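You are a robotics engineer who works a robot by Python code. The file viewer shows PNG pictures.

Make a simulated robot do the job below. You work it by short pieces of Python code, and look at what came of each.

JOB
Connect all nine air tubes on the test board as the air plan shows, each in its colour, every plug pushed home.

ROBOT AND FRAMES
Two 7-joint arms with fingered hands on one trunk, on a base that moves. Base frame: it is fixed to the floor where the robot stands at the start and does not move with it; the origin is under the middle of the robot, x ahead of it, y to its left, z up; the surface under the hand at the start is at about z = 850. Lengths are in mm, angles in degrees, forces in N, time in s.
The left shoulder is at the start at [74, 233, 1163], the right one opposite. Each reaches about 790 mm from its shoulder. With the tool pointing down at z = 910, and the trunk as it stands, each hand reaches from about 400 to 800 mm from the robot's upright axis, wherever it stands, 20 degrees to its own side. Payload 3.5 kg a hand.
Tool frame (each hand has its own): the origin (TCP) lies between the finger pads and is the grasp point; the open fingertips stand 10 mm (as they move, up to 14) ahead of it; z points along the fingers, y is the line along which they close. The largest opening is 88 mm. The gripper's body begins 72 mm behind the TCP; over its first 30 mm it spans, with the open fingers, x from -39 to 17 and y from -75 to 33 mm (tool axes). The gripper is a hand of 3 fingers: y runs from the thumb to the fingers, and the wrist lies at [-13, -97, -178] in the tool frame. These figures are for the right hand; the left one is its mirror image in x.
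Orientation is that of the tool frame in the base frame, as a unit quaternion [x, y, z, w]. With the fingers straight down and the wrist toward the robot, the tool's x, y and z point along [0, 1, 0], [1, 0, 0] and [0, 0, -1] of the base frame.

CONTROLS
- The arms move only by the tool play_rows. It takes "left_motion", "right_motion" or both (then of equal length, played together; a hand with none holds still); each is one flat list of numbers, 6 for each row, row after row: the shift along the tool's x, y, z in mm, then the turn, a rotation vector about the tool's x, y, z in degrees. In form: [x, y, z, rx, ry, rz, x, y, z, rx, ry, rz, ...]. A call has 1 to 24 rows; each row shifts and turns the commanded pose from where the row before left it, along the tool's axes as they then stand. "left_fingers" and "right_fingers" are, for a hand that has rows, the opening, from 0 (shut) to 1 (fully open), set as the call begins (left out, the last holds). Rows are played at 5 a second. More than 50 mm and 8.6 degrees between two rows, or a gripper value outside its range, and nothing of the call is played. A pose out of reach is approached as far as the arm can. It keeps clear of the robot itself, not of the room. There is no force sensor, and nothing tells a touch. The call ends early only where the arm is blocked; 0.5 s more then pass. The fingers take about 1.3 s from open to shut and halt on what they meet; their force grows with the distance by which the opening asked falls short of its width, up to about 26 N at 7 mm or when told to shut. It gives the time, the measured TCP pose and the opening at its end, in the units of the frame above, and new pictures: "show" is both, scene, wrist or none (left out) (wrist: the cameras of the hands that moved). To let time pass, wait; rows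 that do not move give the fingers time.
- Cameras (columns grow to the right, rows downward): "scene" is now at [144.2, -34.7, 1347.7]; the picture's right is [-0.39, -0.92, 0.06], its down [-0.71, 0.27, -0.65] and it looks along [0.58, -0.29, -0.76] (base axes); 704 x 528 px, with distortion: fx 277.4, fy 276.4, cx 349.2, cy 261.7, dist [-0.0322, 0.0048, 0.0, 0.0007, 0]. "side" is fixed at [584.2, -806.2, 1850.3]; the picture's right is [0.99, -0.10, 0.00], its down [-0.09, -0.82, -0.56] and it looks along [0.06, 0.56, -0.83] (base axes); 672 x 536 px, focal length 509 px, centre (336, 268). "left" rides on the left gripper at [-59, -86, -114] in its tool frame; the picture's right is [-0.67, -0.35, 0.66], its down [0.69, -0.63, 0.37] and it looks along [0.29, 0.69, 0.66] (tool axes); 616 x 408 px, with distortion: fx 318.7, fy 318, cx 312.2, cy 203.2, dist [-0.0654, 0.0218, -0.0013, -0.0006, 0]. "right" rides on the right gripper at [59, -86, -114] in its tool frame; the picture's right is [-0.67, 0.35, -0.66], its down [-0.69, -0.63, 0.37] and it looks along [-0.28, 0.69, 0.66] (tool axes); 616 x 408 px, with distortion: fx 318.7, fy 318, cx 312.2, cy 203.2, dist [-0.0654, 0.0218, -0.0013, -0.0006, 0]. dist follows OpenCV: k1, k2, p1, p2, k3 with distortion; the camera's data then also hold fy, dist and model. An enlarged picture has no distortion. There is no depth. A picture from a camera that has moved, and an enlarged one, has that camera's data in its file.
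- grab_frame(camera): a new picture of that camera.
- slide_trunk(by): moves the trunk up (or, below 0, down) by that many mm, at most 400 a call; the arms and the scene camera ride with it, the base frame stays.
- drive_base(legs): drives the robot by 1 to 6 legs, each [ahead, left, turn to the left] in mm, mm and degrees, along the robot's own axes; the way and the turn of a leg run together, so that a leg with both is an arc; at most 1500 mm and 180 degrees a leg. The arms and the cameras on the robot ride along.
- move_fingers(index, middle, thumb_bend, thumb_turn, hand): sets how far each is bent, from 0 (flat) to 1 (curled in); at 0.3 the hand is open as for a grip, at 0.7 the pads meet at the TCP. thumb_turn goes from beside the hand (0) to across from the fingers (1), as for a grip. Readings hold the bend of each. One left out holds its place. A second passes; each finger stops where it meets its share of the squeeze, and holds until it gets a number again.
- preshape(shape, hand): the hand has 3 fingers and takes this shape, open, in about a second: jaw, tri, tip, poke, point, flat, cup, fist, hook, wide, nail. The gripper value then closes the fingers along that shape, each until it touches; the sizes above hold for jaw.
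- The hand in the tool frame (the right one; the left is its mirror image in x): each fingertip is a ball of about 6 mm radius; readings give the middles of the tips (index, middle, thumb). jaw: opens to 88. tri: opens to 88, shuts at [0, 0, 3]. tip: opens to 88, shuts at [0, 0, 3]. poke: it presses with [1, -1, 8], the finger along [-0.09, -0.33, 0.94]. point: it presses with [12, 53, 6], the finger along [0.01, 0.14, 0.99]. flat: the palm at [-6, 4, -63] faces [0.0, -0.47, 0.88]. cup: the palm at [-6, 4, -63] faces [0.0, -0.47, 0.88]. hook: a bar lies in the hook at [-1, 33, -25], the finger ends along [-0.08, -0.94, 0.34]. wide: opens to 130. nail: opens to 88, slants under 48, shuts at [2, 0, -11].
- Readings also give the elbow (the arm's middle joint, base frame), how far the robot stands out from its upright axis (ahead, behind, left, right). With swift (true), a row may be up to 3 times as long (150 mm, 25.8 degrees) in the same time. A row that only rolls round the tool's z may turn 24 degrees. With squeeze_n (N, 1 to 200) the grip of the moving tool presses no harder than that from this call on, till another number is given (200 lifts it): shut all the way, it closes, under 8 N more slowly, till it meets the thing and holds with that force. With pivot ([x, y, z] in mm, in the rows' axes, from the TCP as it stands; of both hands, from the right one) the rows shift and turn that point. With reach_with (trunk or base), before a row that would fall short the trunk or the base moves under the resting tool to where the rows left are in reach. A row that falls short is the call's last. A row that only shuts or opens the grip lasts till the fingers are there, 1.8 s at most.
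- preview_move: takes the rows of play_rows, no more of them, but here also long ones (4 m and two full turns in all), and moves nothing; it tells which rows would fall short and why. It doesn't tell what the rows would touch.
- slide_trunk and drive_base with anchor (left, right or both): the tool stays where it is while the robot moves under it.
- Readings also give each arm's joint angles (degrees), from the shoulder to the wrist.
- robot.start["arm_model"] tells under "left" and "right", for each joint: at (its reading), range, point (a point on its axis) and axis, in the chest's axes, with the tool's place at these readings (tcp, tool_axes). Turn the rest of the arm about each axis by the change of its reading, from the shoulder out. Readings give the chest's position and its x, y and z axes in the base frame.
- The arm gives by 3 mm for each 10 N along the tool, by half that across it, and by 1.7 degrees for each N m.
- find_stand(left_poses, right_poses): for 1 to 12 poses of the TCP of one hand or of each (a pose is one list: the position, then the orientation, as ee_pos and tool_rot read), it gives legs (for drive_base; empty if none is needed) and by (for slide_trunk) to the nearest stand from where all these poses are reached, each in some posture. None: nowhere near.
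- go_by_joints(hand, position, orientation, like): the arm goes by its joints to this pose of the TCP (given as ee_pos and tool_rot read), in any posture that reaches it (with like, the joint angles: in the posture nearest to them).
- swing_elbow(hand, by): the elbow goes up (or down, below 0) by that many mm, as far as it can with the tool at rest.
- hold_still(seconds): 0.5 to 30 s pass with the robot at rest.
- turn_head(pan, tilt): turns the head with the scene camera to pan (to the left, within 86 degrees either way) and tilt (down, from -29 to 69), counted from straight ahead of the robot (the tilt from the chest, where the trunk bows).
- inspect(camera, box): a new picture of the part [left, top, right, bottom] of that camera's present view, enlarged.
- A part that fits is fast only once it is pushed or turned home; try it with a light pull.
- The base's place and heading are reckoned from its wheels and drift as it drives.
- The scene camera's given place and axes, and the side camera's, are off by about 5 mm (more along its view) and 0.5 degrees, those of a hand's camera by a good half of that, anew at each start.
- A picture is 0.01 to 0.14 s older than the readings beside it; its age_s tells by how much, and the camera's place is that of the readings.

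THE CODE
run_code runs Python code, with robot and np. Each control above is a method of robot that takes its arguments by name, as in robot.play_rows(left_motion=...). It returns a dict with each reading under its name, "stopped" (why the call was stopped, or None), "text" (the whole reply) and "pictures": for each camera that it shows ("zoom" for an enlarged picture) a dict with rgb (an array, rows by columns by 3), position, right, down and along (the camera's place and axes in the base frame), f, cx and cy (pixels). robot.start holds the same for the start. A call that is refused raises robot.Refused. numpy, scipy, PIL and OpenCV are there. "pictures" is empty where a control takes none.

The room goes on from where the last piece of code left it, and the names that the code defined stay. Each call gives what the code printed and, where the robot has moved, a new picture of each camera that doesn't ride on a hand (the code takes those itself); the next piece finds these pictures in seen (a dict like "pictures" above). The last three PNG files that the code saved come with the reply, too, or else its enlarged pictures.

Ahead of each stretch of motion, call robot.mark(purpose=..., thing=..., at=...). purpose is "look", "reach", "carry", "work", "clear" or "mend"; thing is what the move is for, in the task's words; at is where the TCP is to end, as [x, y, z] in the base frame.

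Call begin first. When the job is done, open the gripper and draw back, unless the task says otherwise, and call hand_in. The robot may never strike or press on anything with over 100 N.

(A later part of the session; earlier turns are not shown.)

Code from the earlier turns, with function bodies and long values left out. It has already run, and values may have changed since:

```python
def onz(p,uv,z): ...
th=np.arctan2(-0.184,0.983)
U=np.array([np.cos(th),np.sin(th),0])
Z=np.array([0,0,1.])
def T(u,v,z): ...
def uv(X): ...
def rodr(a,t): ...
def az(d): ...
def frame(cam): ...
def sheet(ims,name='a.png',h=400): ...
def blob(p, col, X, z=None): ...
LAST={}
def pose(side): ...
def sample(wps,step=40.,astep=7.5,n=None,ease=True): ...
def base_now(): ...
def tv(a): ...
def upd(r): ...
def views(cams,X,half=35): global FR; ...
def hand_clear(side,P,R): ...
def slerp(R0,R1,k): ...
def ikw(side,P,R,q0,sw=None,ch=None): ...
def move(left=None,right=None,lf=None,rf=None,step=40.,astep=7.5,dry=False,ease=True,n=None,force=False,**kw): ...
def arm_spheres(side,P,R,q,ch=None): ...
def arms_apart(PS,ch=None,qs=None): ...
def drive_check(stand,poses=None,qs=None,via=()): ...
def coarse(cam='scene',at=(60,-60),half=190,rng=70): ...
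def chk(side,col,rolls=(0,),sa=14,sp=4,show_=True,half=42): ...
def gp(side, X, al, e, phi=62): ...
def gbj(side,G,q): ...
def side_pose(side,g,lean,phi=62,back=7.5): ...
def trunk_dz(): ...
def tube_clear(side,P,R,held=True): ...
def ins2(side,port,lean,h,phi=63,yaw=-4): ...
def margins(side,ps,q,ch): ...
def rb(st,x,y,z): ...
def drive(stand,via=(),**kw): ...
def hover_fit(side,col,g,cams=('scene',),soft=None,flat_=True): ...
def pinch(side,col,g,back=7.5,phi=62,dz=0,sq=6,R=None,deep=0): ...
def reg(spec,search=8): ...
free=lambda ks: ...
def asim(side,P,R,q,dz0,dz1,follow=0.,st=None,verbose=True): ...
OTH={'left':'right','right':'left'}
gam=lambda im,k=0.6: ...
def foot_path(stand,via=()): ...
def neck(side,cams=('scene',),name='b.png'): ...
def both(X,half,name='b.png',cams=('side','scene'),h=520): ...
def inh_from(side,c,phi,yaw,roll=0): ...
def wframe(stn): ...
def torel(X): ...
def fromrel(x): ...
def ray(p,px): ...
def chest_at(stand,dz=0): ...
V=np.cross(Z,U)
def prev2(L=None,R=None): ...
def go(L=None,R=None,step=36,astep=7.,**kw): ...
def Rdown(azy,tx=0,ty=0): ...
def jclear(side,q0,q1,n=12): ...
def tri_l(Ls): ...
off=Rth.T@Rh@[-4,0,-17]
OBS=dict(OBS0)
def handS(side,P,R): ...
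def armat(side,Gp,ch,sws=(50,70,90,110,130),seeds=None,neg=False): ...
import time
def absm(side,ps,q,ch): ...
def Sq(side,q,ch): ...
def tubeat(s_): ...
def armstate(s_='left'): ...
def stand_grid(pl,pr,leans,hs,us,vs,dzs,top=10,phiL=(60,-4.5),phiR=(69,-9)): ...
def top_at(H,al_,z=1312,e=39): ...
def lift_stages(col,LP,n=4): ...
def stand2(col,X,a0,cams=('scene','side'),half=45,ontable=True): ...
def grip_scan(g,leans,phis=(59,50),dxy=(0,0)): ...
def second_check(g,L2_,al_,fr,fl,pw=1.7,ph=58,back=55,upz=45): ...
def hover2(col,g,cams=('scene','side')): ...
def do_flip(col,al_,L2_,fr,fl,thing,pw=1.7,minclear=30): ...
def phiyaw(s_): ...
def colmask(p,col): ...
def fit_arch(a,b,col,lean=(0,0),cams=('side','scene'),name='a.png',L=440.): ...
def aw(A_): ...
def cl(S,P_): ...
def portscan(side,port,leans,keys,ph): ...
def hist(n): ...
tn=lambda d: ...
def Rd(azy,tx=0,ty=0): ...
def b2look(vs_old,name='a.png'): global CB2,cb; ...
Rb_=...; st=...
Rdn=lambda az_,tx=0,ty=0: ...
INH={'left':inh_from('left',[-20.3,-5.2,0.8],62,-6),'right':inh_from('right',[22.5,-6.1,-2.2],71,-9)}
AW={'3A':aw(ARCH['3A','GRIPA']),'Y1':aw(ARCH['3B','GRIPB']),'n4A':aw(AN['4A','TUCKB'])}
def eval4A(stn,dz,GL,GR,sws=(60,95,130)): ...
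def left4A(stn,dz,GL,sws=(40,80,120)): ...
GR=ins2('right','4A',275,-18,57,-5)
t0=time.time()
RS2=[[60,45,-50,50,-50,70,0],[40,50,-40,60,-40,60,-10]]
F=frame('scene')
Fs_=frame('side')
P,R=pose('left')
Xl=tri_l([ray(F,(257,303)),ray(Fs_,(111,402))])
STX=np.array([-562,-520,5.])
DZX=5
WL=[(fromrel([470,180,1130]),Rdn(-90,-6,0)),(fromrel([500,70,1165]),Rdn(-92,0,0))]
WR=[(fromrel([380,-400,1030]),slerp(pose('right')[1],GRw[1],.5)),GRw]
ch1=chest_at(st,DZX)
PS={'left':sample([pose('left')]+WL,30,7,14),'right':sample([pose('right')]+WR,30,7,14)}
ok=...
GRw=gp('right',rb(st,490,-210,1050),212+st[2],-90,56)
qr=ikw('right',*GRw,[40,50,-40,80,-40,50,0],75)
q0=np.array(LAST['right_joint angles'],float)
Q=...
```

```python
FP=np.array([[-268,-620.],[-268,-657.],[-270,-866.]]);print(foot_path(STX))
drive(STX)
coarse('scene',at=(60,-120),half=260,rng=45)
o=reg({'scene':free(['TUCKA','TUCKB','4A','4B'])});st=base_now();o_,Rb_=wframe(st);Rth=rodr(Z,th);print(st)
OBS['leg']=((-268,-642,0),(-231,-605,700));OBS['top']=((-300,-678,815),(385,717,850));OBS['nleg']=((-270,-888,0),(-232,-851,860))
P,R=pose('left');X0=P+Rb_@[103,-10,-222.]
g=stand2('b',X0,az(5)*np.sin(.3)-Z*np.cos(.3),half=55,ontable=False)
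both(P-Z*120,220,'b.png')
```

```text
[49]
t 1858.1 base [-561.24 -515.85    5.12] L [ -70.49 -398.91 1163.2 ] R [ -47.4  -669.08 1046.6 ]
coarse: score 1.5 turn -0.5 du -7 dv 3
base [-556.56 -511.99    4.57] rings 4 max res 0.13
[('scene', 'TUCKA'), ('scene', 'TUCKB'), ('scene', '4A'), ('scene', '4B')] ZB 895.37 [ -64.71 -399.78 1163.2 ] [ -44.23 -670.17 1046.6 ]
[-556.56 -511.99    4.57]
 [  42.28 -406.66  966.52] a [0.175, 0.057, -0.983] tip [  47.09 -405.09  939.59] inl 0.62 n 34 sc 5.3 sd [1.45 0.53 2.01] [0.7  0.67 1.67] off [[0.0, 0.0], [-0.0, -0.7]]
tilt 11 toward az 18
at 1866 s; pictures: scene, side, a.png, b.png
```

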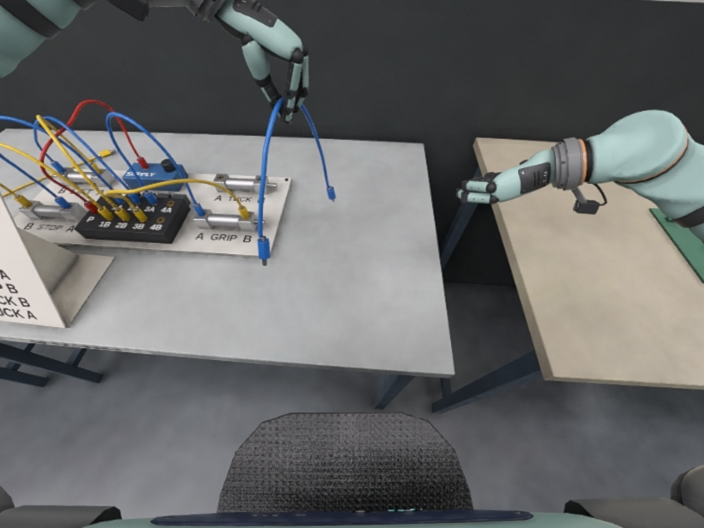

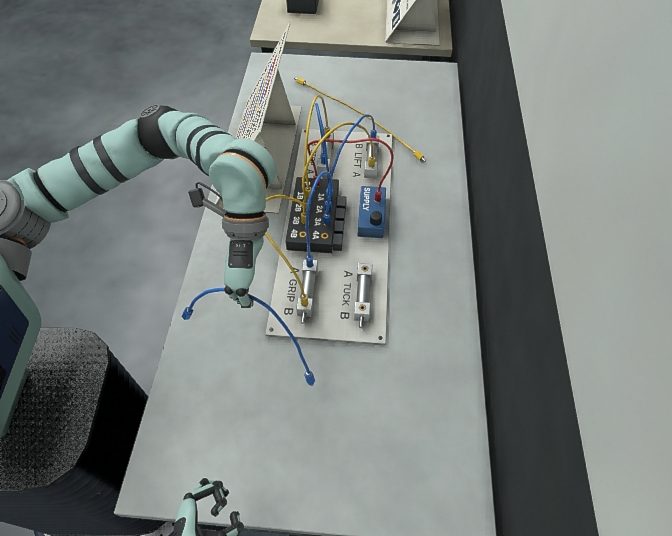

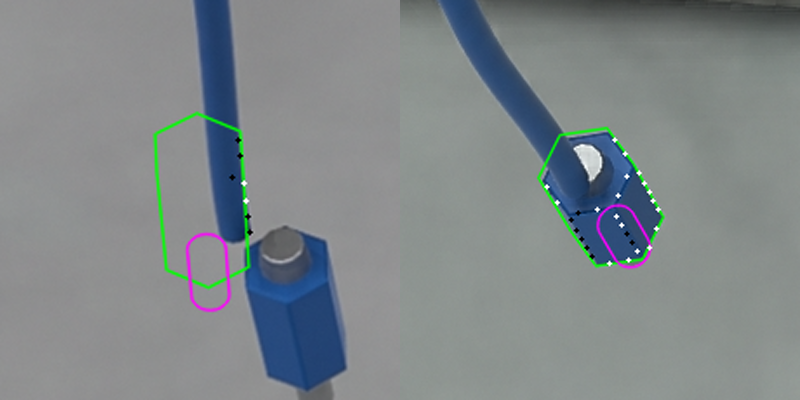

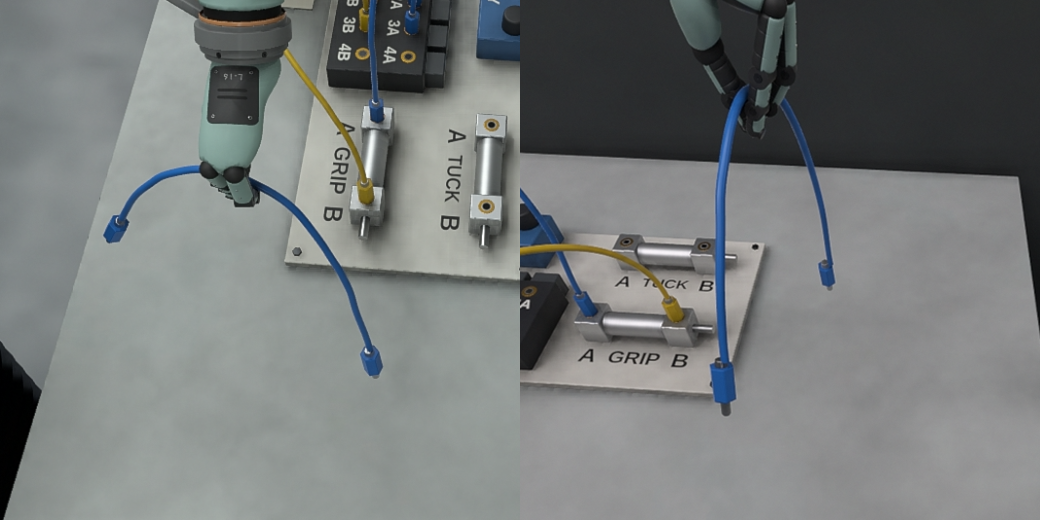

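```python
zs=[]
for i in range(3):
    upd(robot.hold_still(seconds=.5)) if False else None
    vs=views(['scene','side'],T(42,-410,960),60);cs=[blob(p,'b',T(42,-410,955)) for p in vs]
    Y,m=tri_l([ray(p,c) for p,c in zip(vs,cs)]);zs.append(uv(Y));print(uv(Y).round(1),m)
zc=np.median([z[2] for z in zs]);dz_=(849.4+26.5)-zc;print('lower by',dz_)
P,R=pose('left');R1=rodr(Z,np.radians(14))@R
G2=gp('right',(70,-410,896.),225,-90,55);WT=(G2[0]-G2[1][:,2]*90+Z*30,G2[1])
robot.mark(purpose='carry',thing='blue tube (4A - TUCK B), its plug onto the bench',at=[float(v) for v in T(-32,-447,P[2]+dz_)])
WL=[(T(-42,-440,P[2]+dz_*.6),slerp(R,R1,.8)),(T(-38,-447,P[2]+dz_+12),R1)];WR=[(pose('right')[0]*.5+WT[0]*.5-V*25,slerp(pose('right')[1],WT[1],.5)),WT]
move(left=WL,right=WR,dry=True,step=14);move(left=WL,right=WR,step=14)
move(left=[(T(-33,-445,P[2]+dz_-2),R1)],step=4)
both(T(60,-410,900),70,cams=('right','scene','side'),h=420)
```

```text
[  38.3 -424.6  937.7] [7.0, 7.0]
[  37.9 -424.3  936.8] [4.4, 4.4]
[  36.7 -423.3  935.4] [2.2, 2.2]
lower by -60.86430580436513
sim left rows 19 stand 181 table 266 board 252 lim 34 body 243 err 0.1 dq 1 (part 14) q [ 97.  47. -60.  85. -97.  83. 138.] sw 86
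sim right rows 19 stand 113 table 120 board 165 lim 35 body 245 err 0.1 dq 2 (part 15) q [ 68.  39. -50.  82. -84.  55.  50.] sw 70
arms apart 72
left t 1877.7 at [ -37.07 -447.13 1113.9 ] miss [ 0.93 -0.16 -0.44] 0.59 deg grip 0.0 q [ 97  48 -60  86 -97  84 138] elbow [-233. -140. 1214.]
right t 1877.7 at [  22.53 -454.81  975.1 ] miss [ 0.74 -0.84  1.  ] 0.50 deg grip 22.7 q [ 68  40 -51  83 -84  55  51] elbow [-196. -839. 1063.]
left t 1879.8 at [ -32.16 -443.02 1101.2 ] miss [0.88 1.96 0.86] 0.20 deg grip 0.0 q [ 96  48 -60  86 -97  82 139] elbow [-236. -136. 1210.]
at 1882 s; pictures: scene, side, b.png
```

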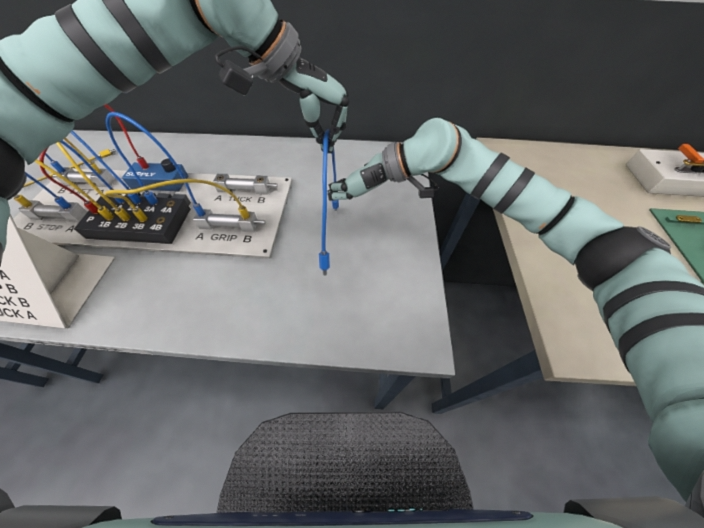

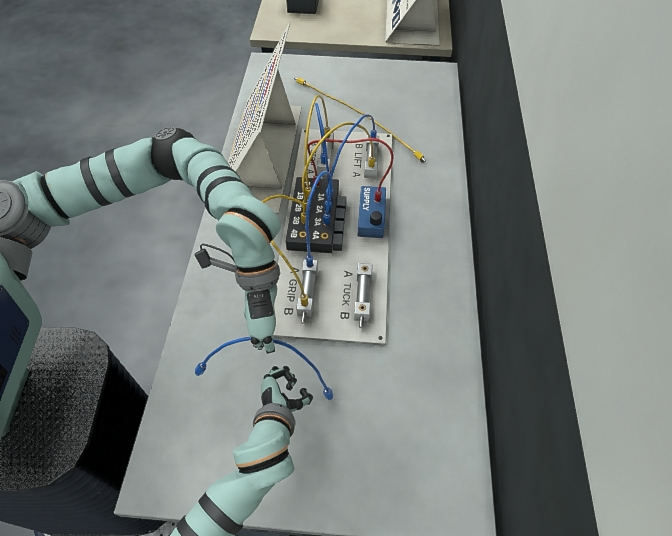

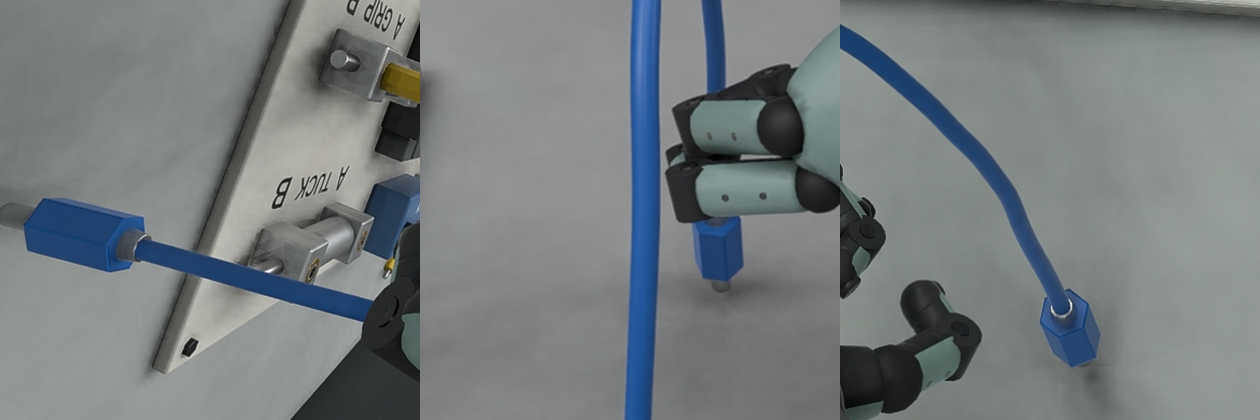

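```python
def quickX(col,X,cams):
    vs=views(list(cams),X,50);cs=[blob(p,col,X) for p in vs];return tri_l([ray(p,c) for p,c in zip(vs,cs)])
Y,m=quickX('b',T(72,-432,877),('right','side'));print(uv(Y),m)
g=stand2('b',Y,-Z+U*.08,cams=('right','scene','side'),ontable=False)
Y,m=quickX('b',T(72,-432,877),('right','side'));print(uv(Y),m)
```

```text
[  69.5  -443.52  879.46] [0.9, 0.9]
 [  68.92 -440.27  881.47] a [0.164, -0.005, -0.987] tip [  73.4  -440.42  854.44] inl 0.61 n 103 sc 14.7 sd [0.42 0.76 0.64] [0.5  0.34 0.9 ] off [[0.0, 0.0], [-0.3, -0.2], [0.4, -0.2]]
tilt 9 toward az -2
[  69.54 -443.46  879.44] [1.0, 1.0]
at 1884 s; pictures: a.png
```

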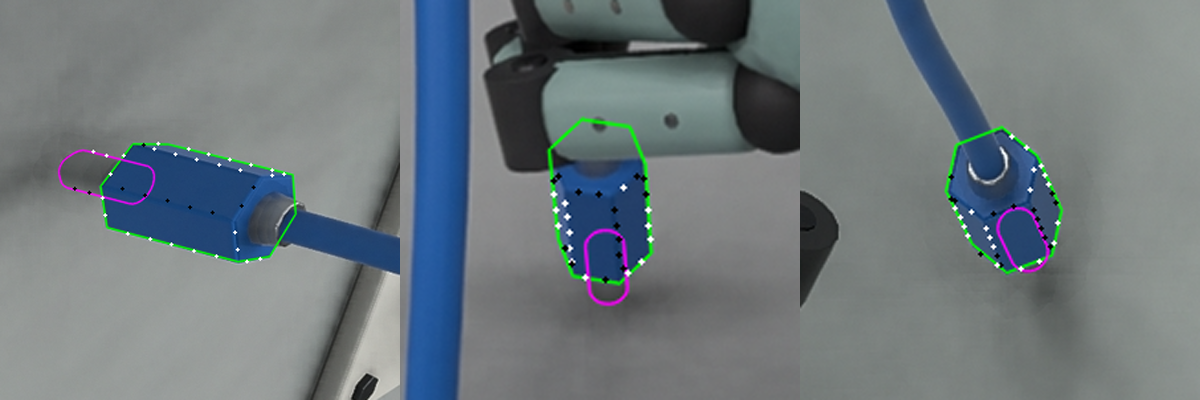

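```python
g=dict(g,X=g['X']-Z*4.8);LR=224.
G=side_pose('right',g,LR,55);H=(G[0]-G[1][:,2]*22,G[1]);P,R=pose('left')
robot.mark(purpose='reach',thing='blue tube (4A - TUCK B), first plug',at=G[0].tolist())
move(left=[(P-Z*6.5+U*5,R)],right=[(G[0]-G[1][:,2]*55+Z*5,G[1]),H],step=16)
g0=g;g=hover_fit('right','b',g,cams=('side',),flat_=False);dd=np.linalg.norm(g['X']-g0['X']);print('shift',tv(g['X']-g0['X']))
if dd<4 and g['inl']>0.6:
    G=side_pose('right',g,LR,55)
    g2=pinch('right','b',g,R=G[1],sq=12,deep=1.5);neck('right',cams=('side',))
```

```text
left t 1885.8 at [ -28.53 -444.53 1094.3 ] miss [-1.4  -1.48 -0.4 ] 0.11 deg grip 0.0 q [ 95  47 -60  85 -98  82 138] elbow [-232. -142. 1204.]
right t 1885.8 at [  56.37 -443.49  902.2 ] miss [ 1.12  1.04 -2.23] 0.23 deg grip 22.7 q [ 63  32 -52  72 -85  48  35] elbow [-204. -812. 1021.]
 [  75.15 -440.51  876.18] a [0.123, -0.019, -0.992] tip [  78.51 -441.03  849.  ] inl 0.75 n 75 sc 16.8 sd [0.28 0.66 0.24] [0.7  0.37 0.81] off [[0.0, 0.0], [-0.1, -0.3]]
shift [ 6.23 -0.24 -0.49]
at 1887 s; pictures: scene, side, a.png
```

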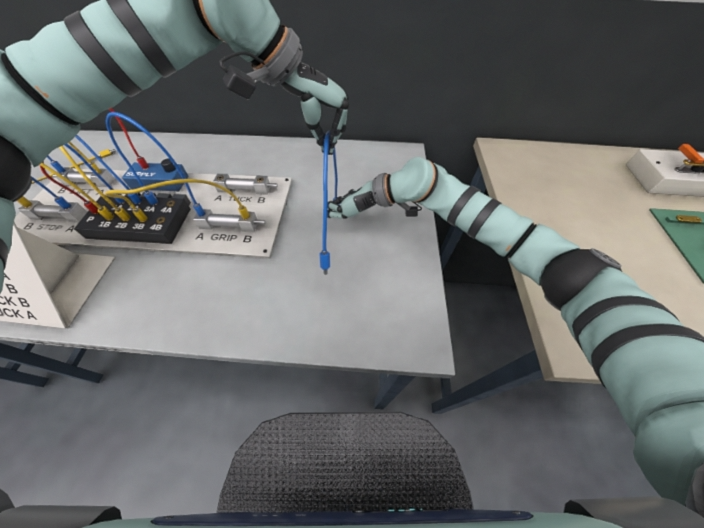

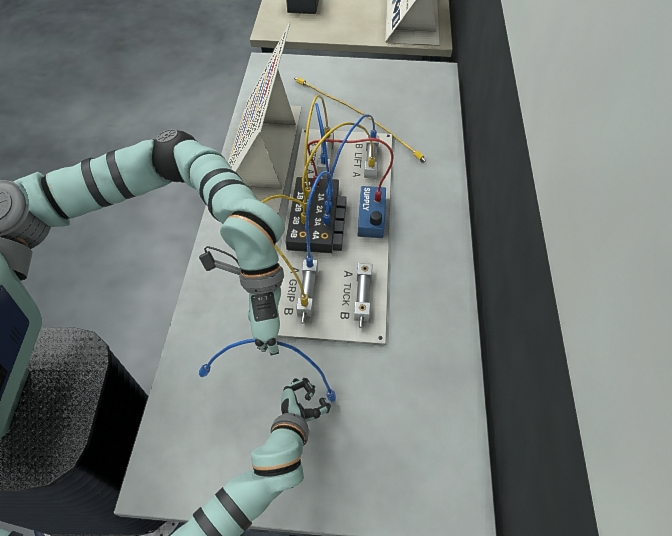

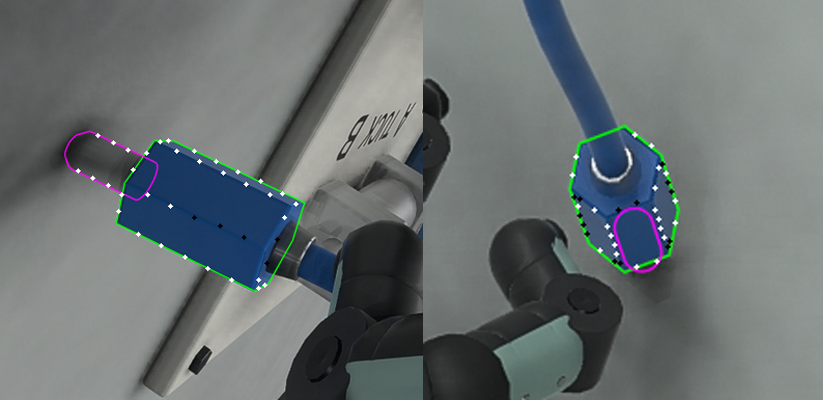

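```python
g=hover_fit('right','b',g,cams=('side',),flat_=False)
G=side_pose('right',g,LR,55)
g2=pinch('right','b',g,R=G[1],sq=12,deep=1.5);neck('right',cams=('side',));print(LAST['left_fingertips'])
```

```text
[  75.25 -440.35  876.14] a [0.121, -0.014, -0.992] tip [  78.58 -440.75  848.95] inl 0.68 n 74 sc 16.0 sd [0.28 0.68 0.24] [0.7  0.39 0.87] off [[0.0, 0.0], [-0.2, -0.2]]
right t 1889.7 at [  76.97 -430.7   893.  ] miss [-1.21  0.52  0.39] 0.57 deg grip 22.7 q [ 66  27 -51  60 -82  52  29] elbow [-192. -776. 1028.]
[[2.7, 3.8, -9.9], [-6.7, -2.2, -43.5], [0.1, -10.8, -12.8]]
 [  73.8  -443.22  875.46] a [0.121, -0.208, -0.971] tip [  77.11 -448.92  848.87] inl 1.00 n 29 sc 13.5 sd [0.35 1.53 0.16] [0.34 3.41 1.52] off [[0.0, 0.0]]
  centre [20.95 -5.17 -0.06] phi 63.1 yaw -8.2 off-flat -19 tips in plug [[3.0, -5.1, -21.8], [-6.8, 6.3, -23.3]] inl 1.00 n 29
  tube at [ 2.4 -2.2 -9.5]
[[-6.7, 1.1, 2.7], [8.8, -1.8, 2.6], [-0.1, -2.8, 3.1]]
at 1892 s; pictures: scene, side, a.png, b.png
```

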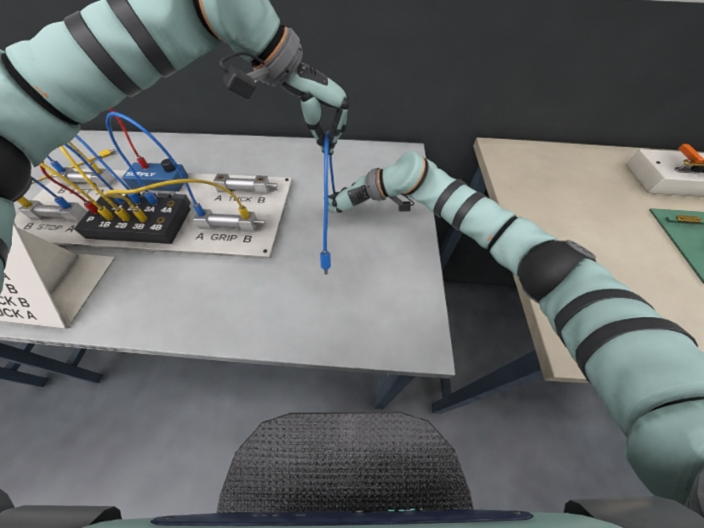

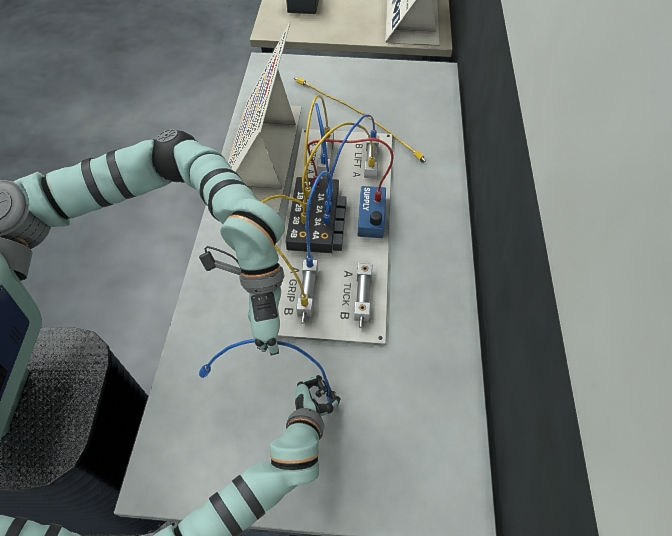

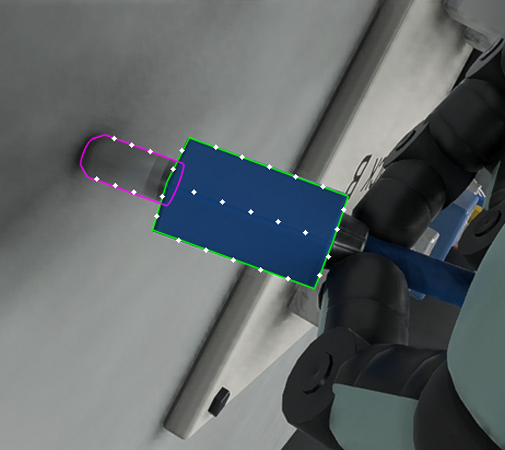

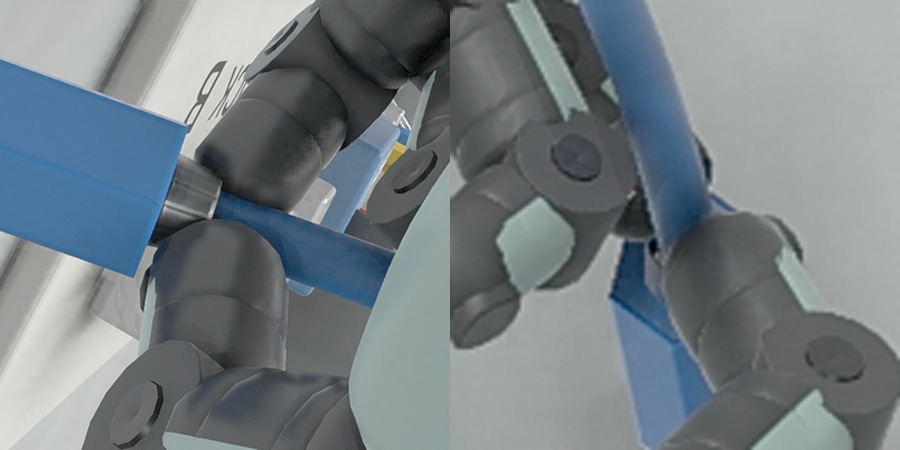

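```python
P,R=pose('left');Rl=rodr(Z,np.radians(6))@R
GR1=gp('right',(108,-392,925),222,-90,60)
WL=[(T(-45,-455,1070),slerp(R,Rl,.4)),(T(-75,-465,1020),Rl),(T(-92,-470,975),Rl)];P2,R2=pose('right')
WR=[(P2+Z*18,slerp(R2,GR1[1],.3)),(P2*.4+GR1[0]*.6+Z*8,slerp(R2,GR1[1],.7)),GR1]
PS=move(left=WL,right=WR,dry=True,step=14);q=np.array(LAST['left_joint angles'],float);d=1e9
for p in PS['left']: S,q=arm_spheres('left',*p,q);d=min(d,cl(S,AW['Y1']))
print('left arm to Y1',d,prev2(WL,WR))
if d>15:
    robot.mark(purpose='carry',thing='blue tube (4A - TUCK B), free end onto the bench',at=WL[-1][0].tolist())
    move(left=WL,right=WR,step=14)
    gR=chk('right','b',rolls=(0,20,40));print(tubeat('right'))
    both(T(-60,-450,930),220,'b.png')
```

```text
sim left rows 11 stand 141 table 127 board 167 lim 5 body 219 err 0.2 dq 4 (part 14) q [  82.   47.  -65.  107. -115.   67.  167.] sw 88
sim right rows 11 stand 85 table 43 board 79 lim 31 body 187 err 0.3 dq 5 (part 15) q [ 77.  13. -47.  33. -76.  60.  16.] sw 61
arms apart 65
left arm to Y1 96 every row is in reach
left t 1894.6 at [ -90.22 -470.51  975.5 ] miss [ 1.77 -0.56  0.5 ] 0.13 deg grip 0.0 q [  82   47  -65  107 -116   67  167] elbow [-242. -121. 1141.]
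right t 1894.6 at [ 114.05 -383.2   921.7 ] miss [ 1.53  0.65 -0.53] 0.42 deg grip 0.9 q [ 77  14 -47  34 -76  60  18] elbow [-184. -695. 1063.]
 [ 111.5  -393.04  902.94] a [0.139, -0.138, -0.981] tip [ 115.31 -396.83  876.07] inl 0.97 n 29 sc 10.9 sd [0.37 1.44 0.27] [0.41 3.66 1.73] off [[0.0, 0.0]]
  centre [20.47 -5.63  2.15] phi 59.0 yaw -11.4 off-flat -26 tips in plug [[1.4, -5.5, -22.8], [-6.9, 7.0, -21.9]] inl 0.97 n 29
[ 2.8 -1.5 -8.4]
at 1895 s; pictures: scene, side, a.png, b.png
```

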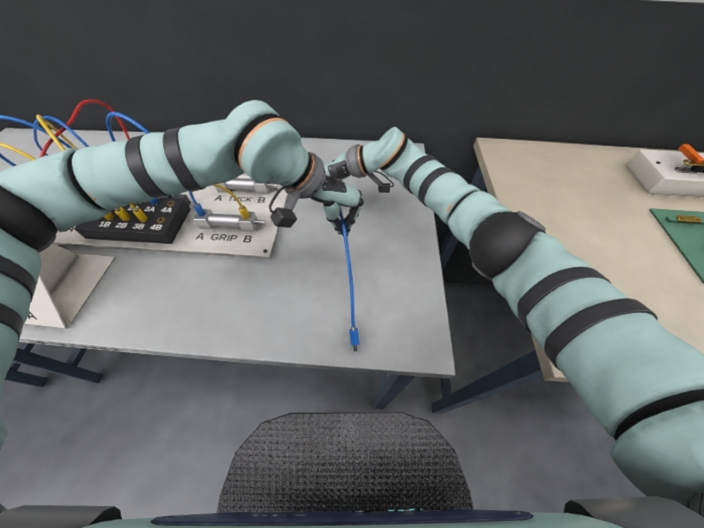

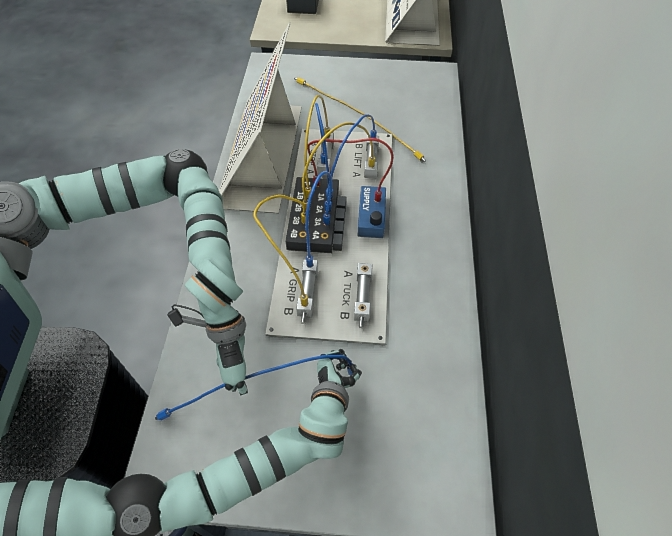

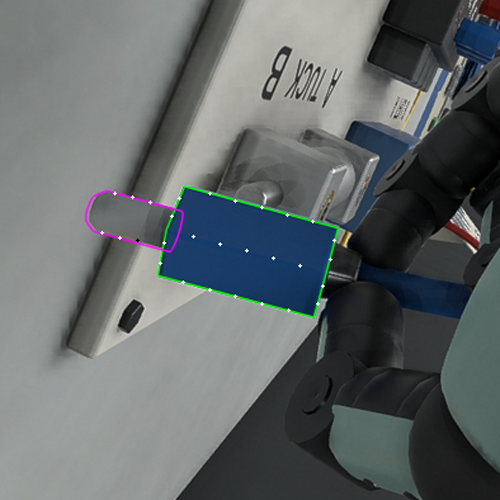

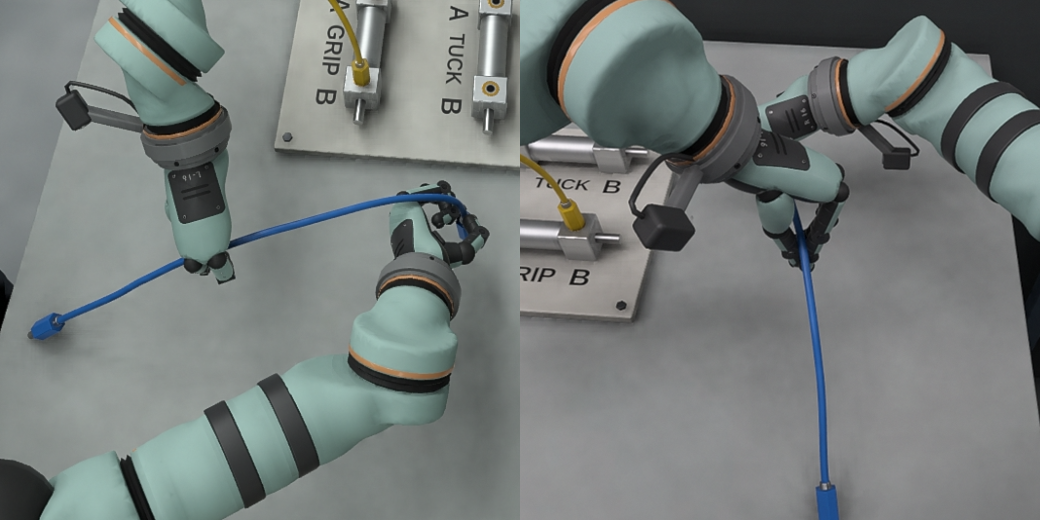

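```python
GR2=gp('right',(92,-335,965),226,-90,58);P,R=pose('left')
move(left=[(T(-85,-435,975),R)],right=[GR2],step=14)
robot.mark(purpose='clear',thing='blue tube (4A - TUCK B), left hand off it',at=[float(v) for v in T(-130,-400,1120)])
upd(robot.play_rows(left_motion=[0.]*6,left_fingers=0.5));upd(robot.hold_still(seconds=0.8));print(LAST['left_fingertips'])
gR=chk('right','b',rolls=(0,20,40));print(tubeat('right'))
both(T(-60,-430,930),220,'b.png')
```

```text
left t 1896.9 at [ -85.13 -436.58  974.3 ] miss [-0.17 -1.58 -0.7 ] 0.61 deg grip 0.0 q [  80   52  -63  108 -112   67  162] elbow [-262.  -92. 1139.]
right t 1896.9 at [  97.07 -325.79  962.3 ] miss [1.21 0.85 0.37] 0.35 deg grip 0.9 q [ 86   6 -48  24 -76  64  18] elbow [-184. -644. 1100.]
[[-8.1, 27.7, 3.9], [8.1, 28.7, 4.9], [-0.2, -29.3, 1.7]]
 [  94.83 -336.21  943.68] a [0.128, -0.161, -0.979] tip [  98.34 -340.63  916.86] inl 0.93 n 29 sc 10.4 sd [0.34 1.69 0.23] [0.46 3.99 1.85] off [[0.0, 0.0]]
  centre [20.56 -5.57  2.16] phi 59.8 yaw -11.8 off-flat -25 tips in plug [[1.2, -5.4, -22.8], [-7.3, 6.9, -21.9]] inl 0.93 n 29
[ 2.8 -1.3 -8.2]
at 1899 s; pictures: scene, side, a.png, b.png
```

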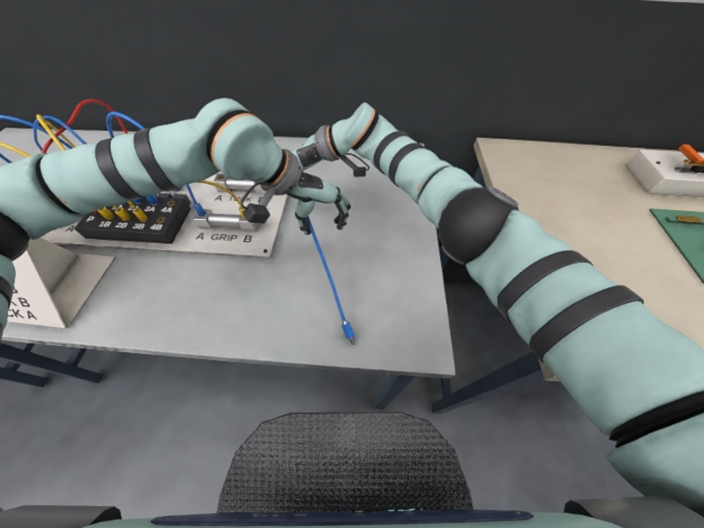

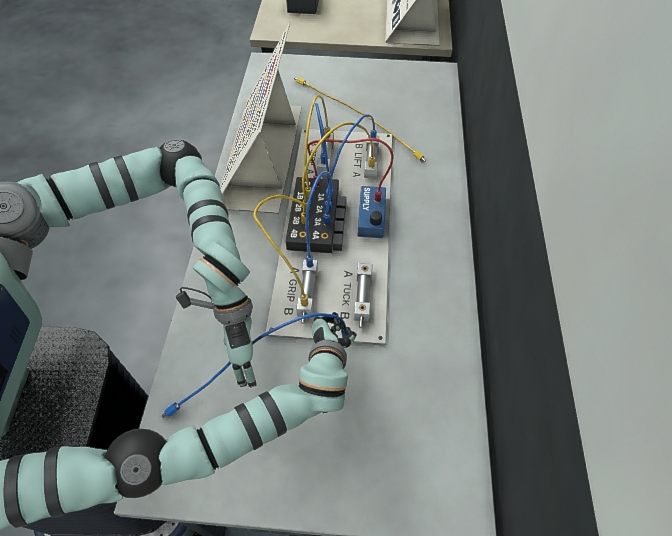

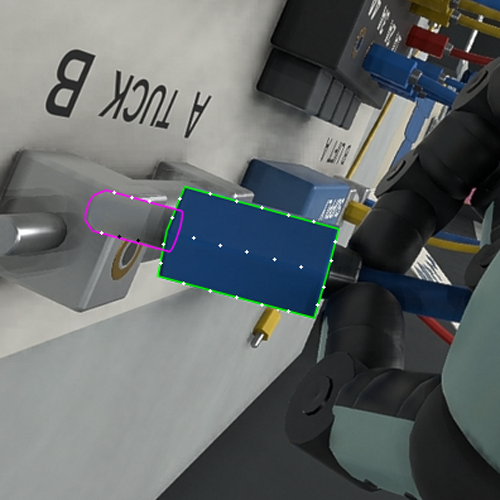

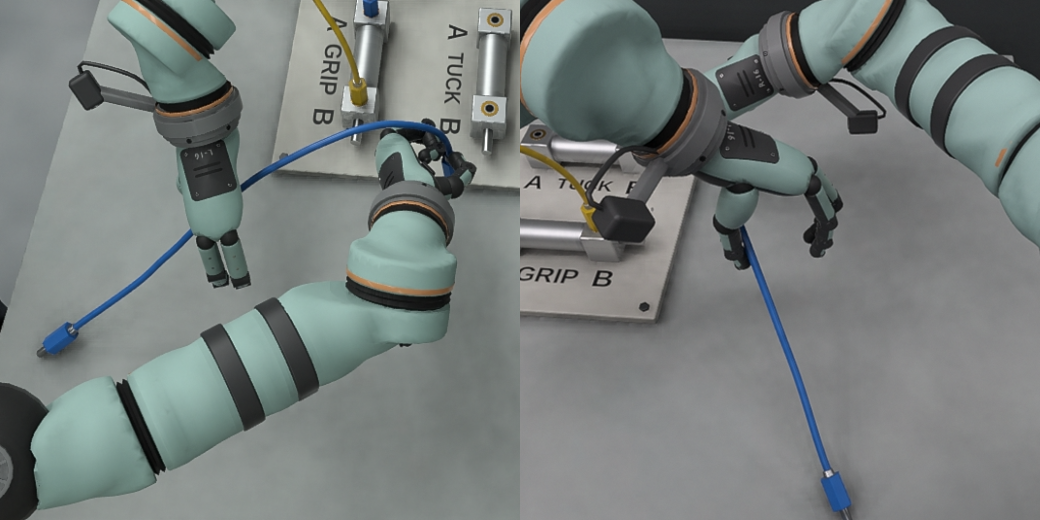

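```python
P,R=pose('left');Rdn=lambda az_,tx=0,ty=0:Rdown(az_+st[2],tx,ty)
GLc=gp('left',rb(st,450,230,1230),150+st[2],-60)
WL=[(P+Z*45-V*8,R),(P+Z*130-U*15+V*30,slerp(R,GLc[1],.25)),(P*.4+GLc[0]*.6+Z*50,slerp(R,GLc[1],.65)),GLc]
PS=move(left=WL,dry=True,step=30);print(prev2(WL),arms_apart(PS))
move(left=WL,step=30)
ST4=np.array([-572,-275,42.]);via4=[(-580,-400,23)]
def anchor_sim(side,G,q,pts,dz):
    out=[]
    for a_,b_ in zip(pts,pts[1:]):
        for k in (.33,.66,1):
            stn=np.array(a_)*(1-k)+np.array(b_)*k;ch=chest_at(stn,dz);m,q=margins(side,[G],q,ch);S=Sq(side,q,ch);out.append((m['lim'],m['err'],m['body'],m['elb'],cl(S,AW['Y1']),int((S[16:,2]-S[16:,3]).min()-849)))
    print(out,q.round());return q
q4=anchor_sim('right',pose('right'),np.array(LAST['right_joint angles'],float),[st]+via4+[ST4],trunk_dz())
drive_check(ST4,via=via4);print(foot_path(ST4,via=via4))
GR=ins2('right','4A',274,6,58,-10)
WR=[gp('right',(78,-270,975),240,-90,58),gp('right',(70,-190,985),258,-90,58),off(GR,28,-45,dz=45),off(GR,8,-8,dz=22),GR,off(GR,0,0,dz=-24)]
PSr=sample([pose('right')]+WR,20,5);ch4=chest_at(ST4,trunk_dz());m,qe=margins('right',PSr,q4,ch4);print(m,qe.round())
print([min(v[0] for v in tube_clear('right',*p).values()) for p in PSr],[hand_clear('right',*p)[:9] for p in PSr[::3]],hand_clear('right',*PSr[-1]))
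```

```text
sim left rows 13 stand 136 table 140 board 159 lim 10 body 227 err 0.3 dq 12 (part 14) q [ 86.  83. -40.  97. -73.  99.  65.] sw 72
every row is in reach 24.438064589094665
left t 1902.5 at [-121.6 -250.3 1222.9] miss [ 0.22  2.03 -0.53] 0.10 deg grip 42.6 q [ 85  83 -38  98 -74 100  66] elbow [-374.   -7. 1232.]
[(45, 0, 212, 47, 80, 169), (60, 0, 246, 62, 80, 158), (70, 0, 275, 72, 80, 157), (62, 0, 301, 82, 80, 165), (56, 0, 321, 88, 80, 170), (54, 0, 334, 90, 80, 171)] [-12.  87.   6.  90. -40.  56.  11.]
drive [[4.0, 115.0, 18.0], [74.0, 102.0, 19.0]] stand/board/lowest {'left': (160, 315, 1103), 'right': (-36, 26, 954)}
[35, 92]
{'lim': 49, 'q6': 58, 'q6max': 109, 'stand': 188, 'body': 268, 'err': 0, 'elb': 51} [ 58.  50. -41.  51. -71. 100.  -6.]
[87, 73, 60, 50, 43, 41, 39, 40, 37, 27, 23, 20, 21, 22, 24, 26, 23, 22] ['board 80 ', 'board 59 ', 'board 66 ', 'board 68 ', 'board 74 ', 'board 36 '] board 6 (part 0) stand 198
at 1902 s; pictures: scene, side
```

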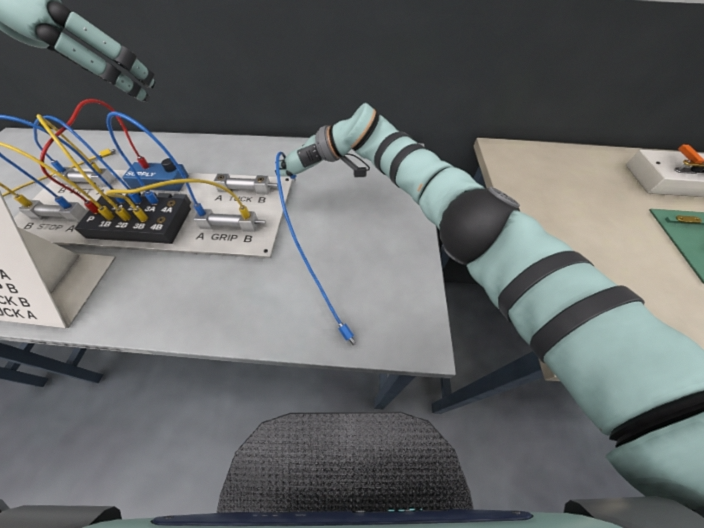

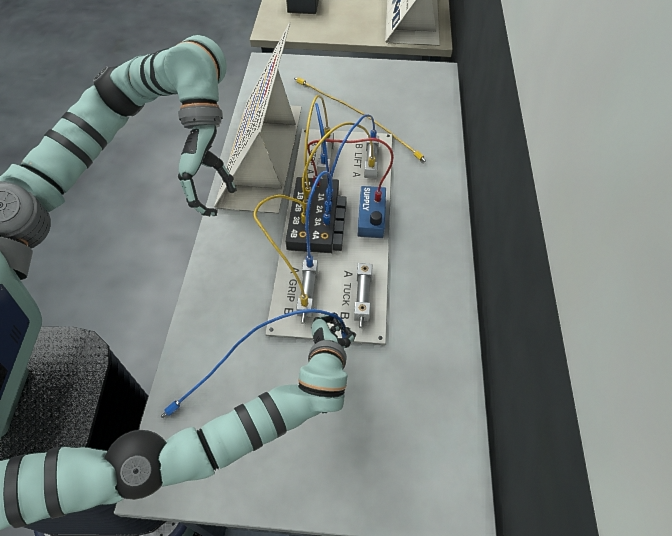

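```python
F=frame('scene');Fs_=frame('side');st=base_now();o_,Rb_=wframe(st)
Y,m=tri_l([ray(F,(348,412)),ray(Fs_,(106,365))]);print(torel(Y).round(),m);zt=Y[2]
out=np.array([torel(onz(F,q,zt))[:2] for q in ((348,412),(405,412),(440,432),(462,470),(476,525))]);print(out.round().tolist())
def colgap(stn): return -300-max(stn[0]+(out@rodr(Z,np.radians(stn[2]))[:2,:2].T)[:,0])
print([round(colgap(s_)) for s_ in (st,via4[0],ST4)])
if min(colgap(s_) for s_ in (via4[0],ST4))>30:
    robot.mark(purpose='carry',thing='blue tube, first plug to 4A',at=GR[0].tolist())
    r=drive(ST4,via=via4,anchor='right');print(r.get('stopped'))
    coarse('scene',at=(60,-120),half=260,rng=45)
    o=reg({'scene':free(['TUCKA','TUCKB','4A','4B'])});st=base_now();o_,Rb_=wframe(st);Rth=rodr(Z,th);print(st,LAST['right_joint angles'])
    gR=chk('right','b',rolls=(0,20,40));print(tubeat('right'))
```

```text
[200.  22. 964.] [29.6, 29.6]
[[182.0, -2.0], [182.0, -71.0], [160.0, -111.0], [122.0, -129.0], [75.0, -133.0]]
[70, 85, 79]
t 1909.5 base [-576.69 -268.71   43.17] L [-394.81  201.89 1224.4 ] R [  94.17 -313.35  962.3 ]
None
coarse: score 1.0 turn -1.0 du -4 dv 14
base [-575.6  -271.64   42.1 ] rings 3 max res 0.09
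[('scene', 'TUCKB'), ('scene', '4A'), ('scene', '4B')] ZB 895.37 [-384.97  195.47 1224.4 ] [  94.31 -328.79  962.3 ]
[-575.6  -271.64   42.1 ] [-13.4, 82.7, 11.5, 90.9, -47.2, 58.6, 14.6]
 [  95.03 -338.33  944.33] a [0.253, -0.152, -0.955] tip [ 101.96 -342.5   918.15] inl 1.00 n 29 sc 11.2 sd [0.23 1.27 0.28] [2.8  1.9  1.87] off [[0.0, 0.0]]
  centre [18.61 -7.11  4.2 ] phi 53.9 yaw -16.6 off-flat -24 tips in plug [[-3.9, -3.2, -23.5], [1.9, 9.7, -21.5]] inl 1.00 n 29
[ 2.4 -1.1 -7.7]
at 1910 s; pictures: scene, side, a.png
```

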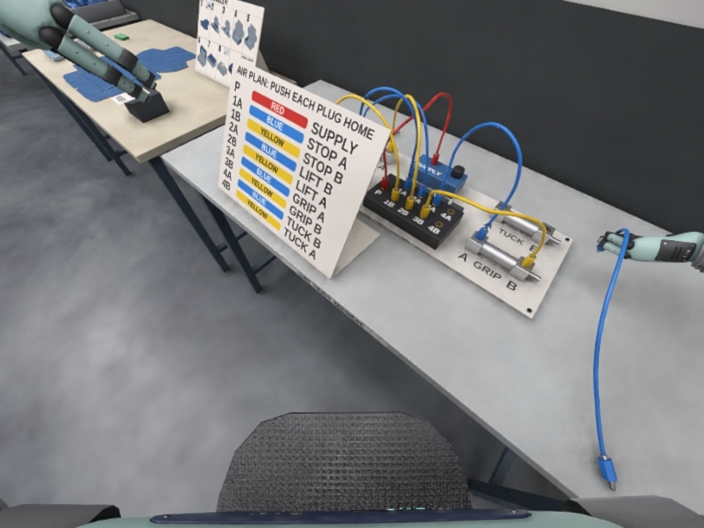

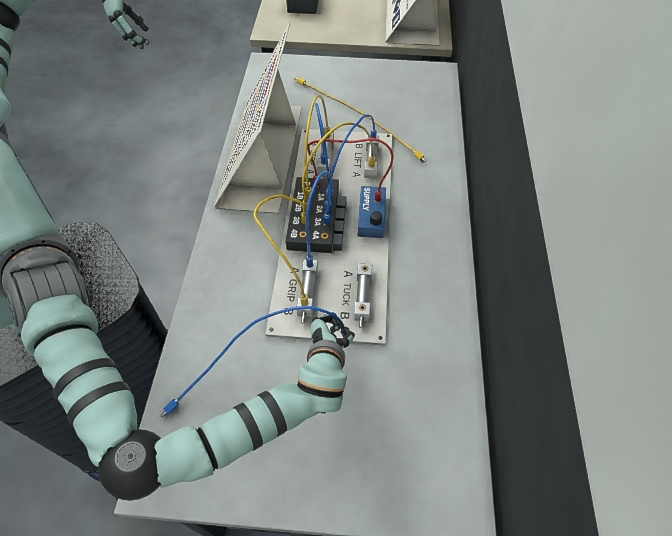

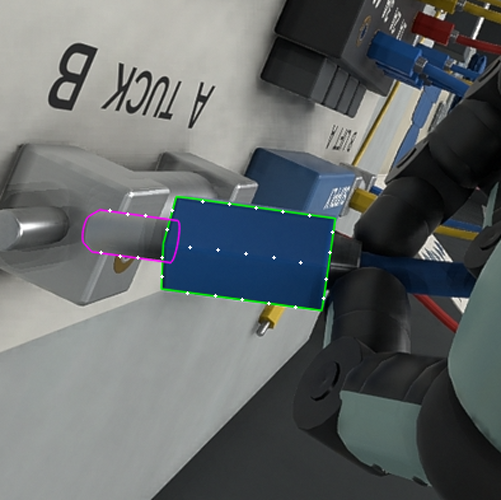

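```python
for ph,yw in ((55,-14),(56,-10)):
    G_=ins2('right','4A',274,-18,ph,yw);print(ph,yw,hand_clear('right',*G_),min(tube_clear('right',*G_).values()))
GR=ins2('right','4A',274,6,55,-13)
WR=[gp('right',(80,-270,978),240,-90,56),gp('right',(72,-190,985),258,-90,56),off(GR,28,-45,dz=42),off(GR,8,-8,dz=20)]
PSr=sample([pose('right')]+WR,20,5);tc=min(min(v[0] for v in tube_clear('right',*p).values()) for p in PSr);print(tc,prev2(None,WR+[GR,off(GR,0,0,dz=-24)]))
if tc>12:
    move(right=WR,step=22,astep=5.5)
    gR=chk('right','b',rolls=(0,20,40));print(tubeat('right'),LAST['right_fingertips'])
    both(T(0,-220,930),230,'b.png')
```

```text
55 -14 board 6 (part 0) stand 198 (22, 6)
56 -10 board 10 (part 0) stand 198 (19, 6)
18 every row is in reach
right t 1913.0 at [ 29.89 -60.03 967.6 ] miss [-0.04  0.88  0.09] 0.27 deg grip 0.1 q [ 57  55 -37  58 -71  99   5] elbow [ -75. -408. 1065.]
 [ 32.46 -67.39 948.58] a [0.088, -0.006, -0.996] tip [ 34.86 -67.56 921.29] inl 1.00 n 29 sc 11.6 sd [0.79 1.29 0.33] [3.05 2.1  1.46] off [[0.0, 0.0]]
  centre [18.68 -7.35  4.42] phi 54.9 yaw -17.8 off-flat -23 tips in plug [[-4.7, -4.1, -24.1], [1.4, 10.1, -21.5]] inl 1.00 n 29
[ 2.3 -0.9 -7.1] [[3.0, 5.2, -10.3], [-7.7, -2.1, -46.9], [0.7, -10.3, -10.9]]
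at 1913 s; pictures: scene, side, a.png, b.png
```

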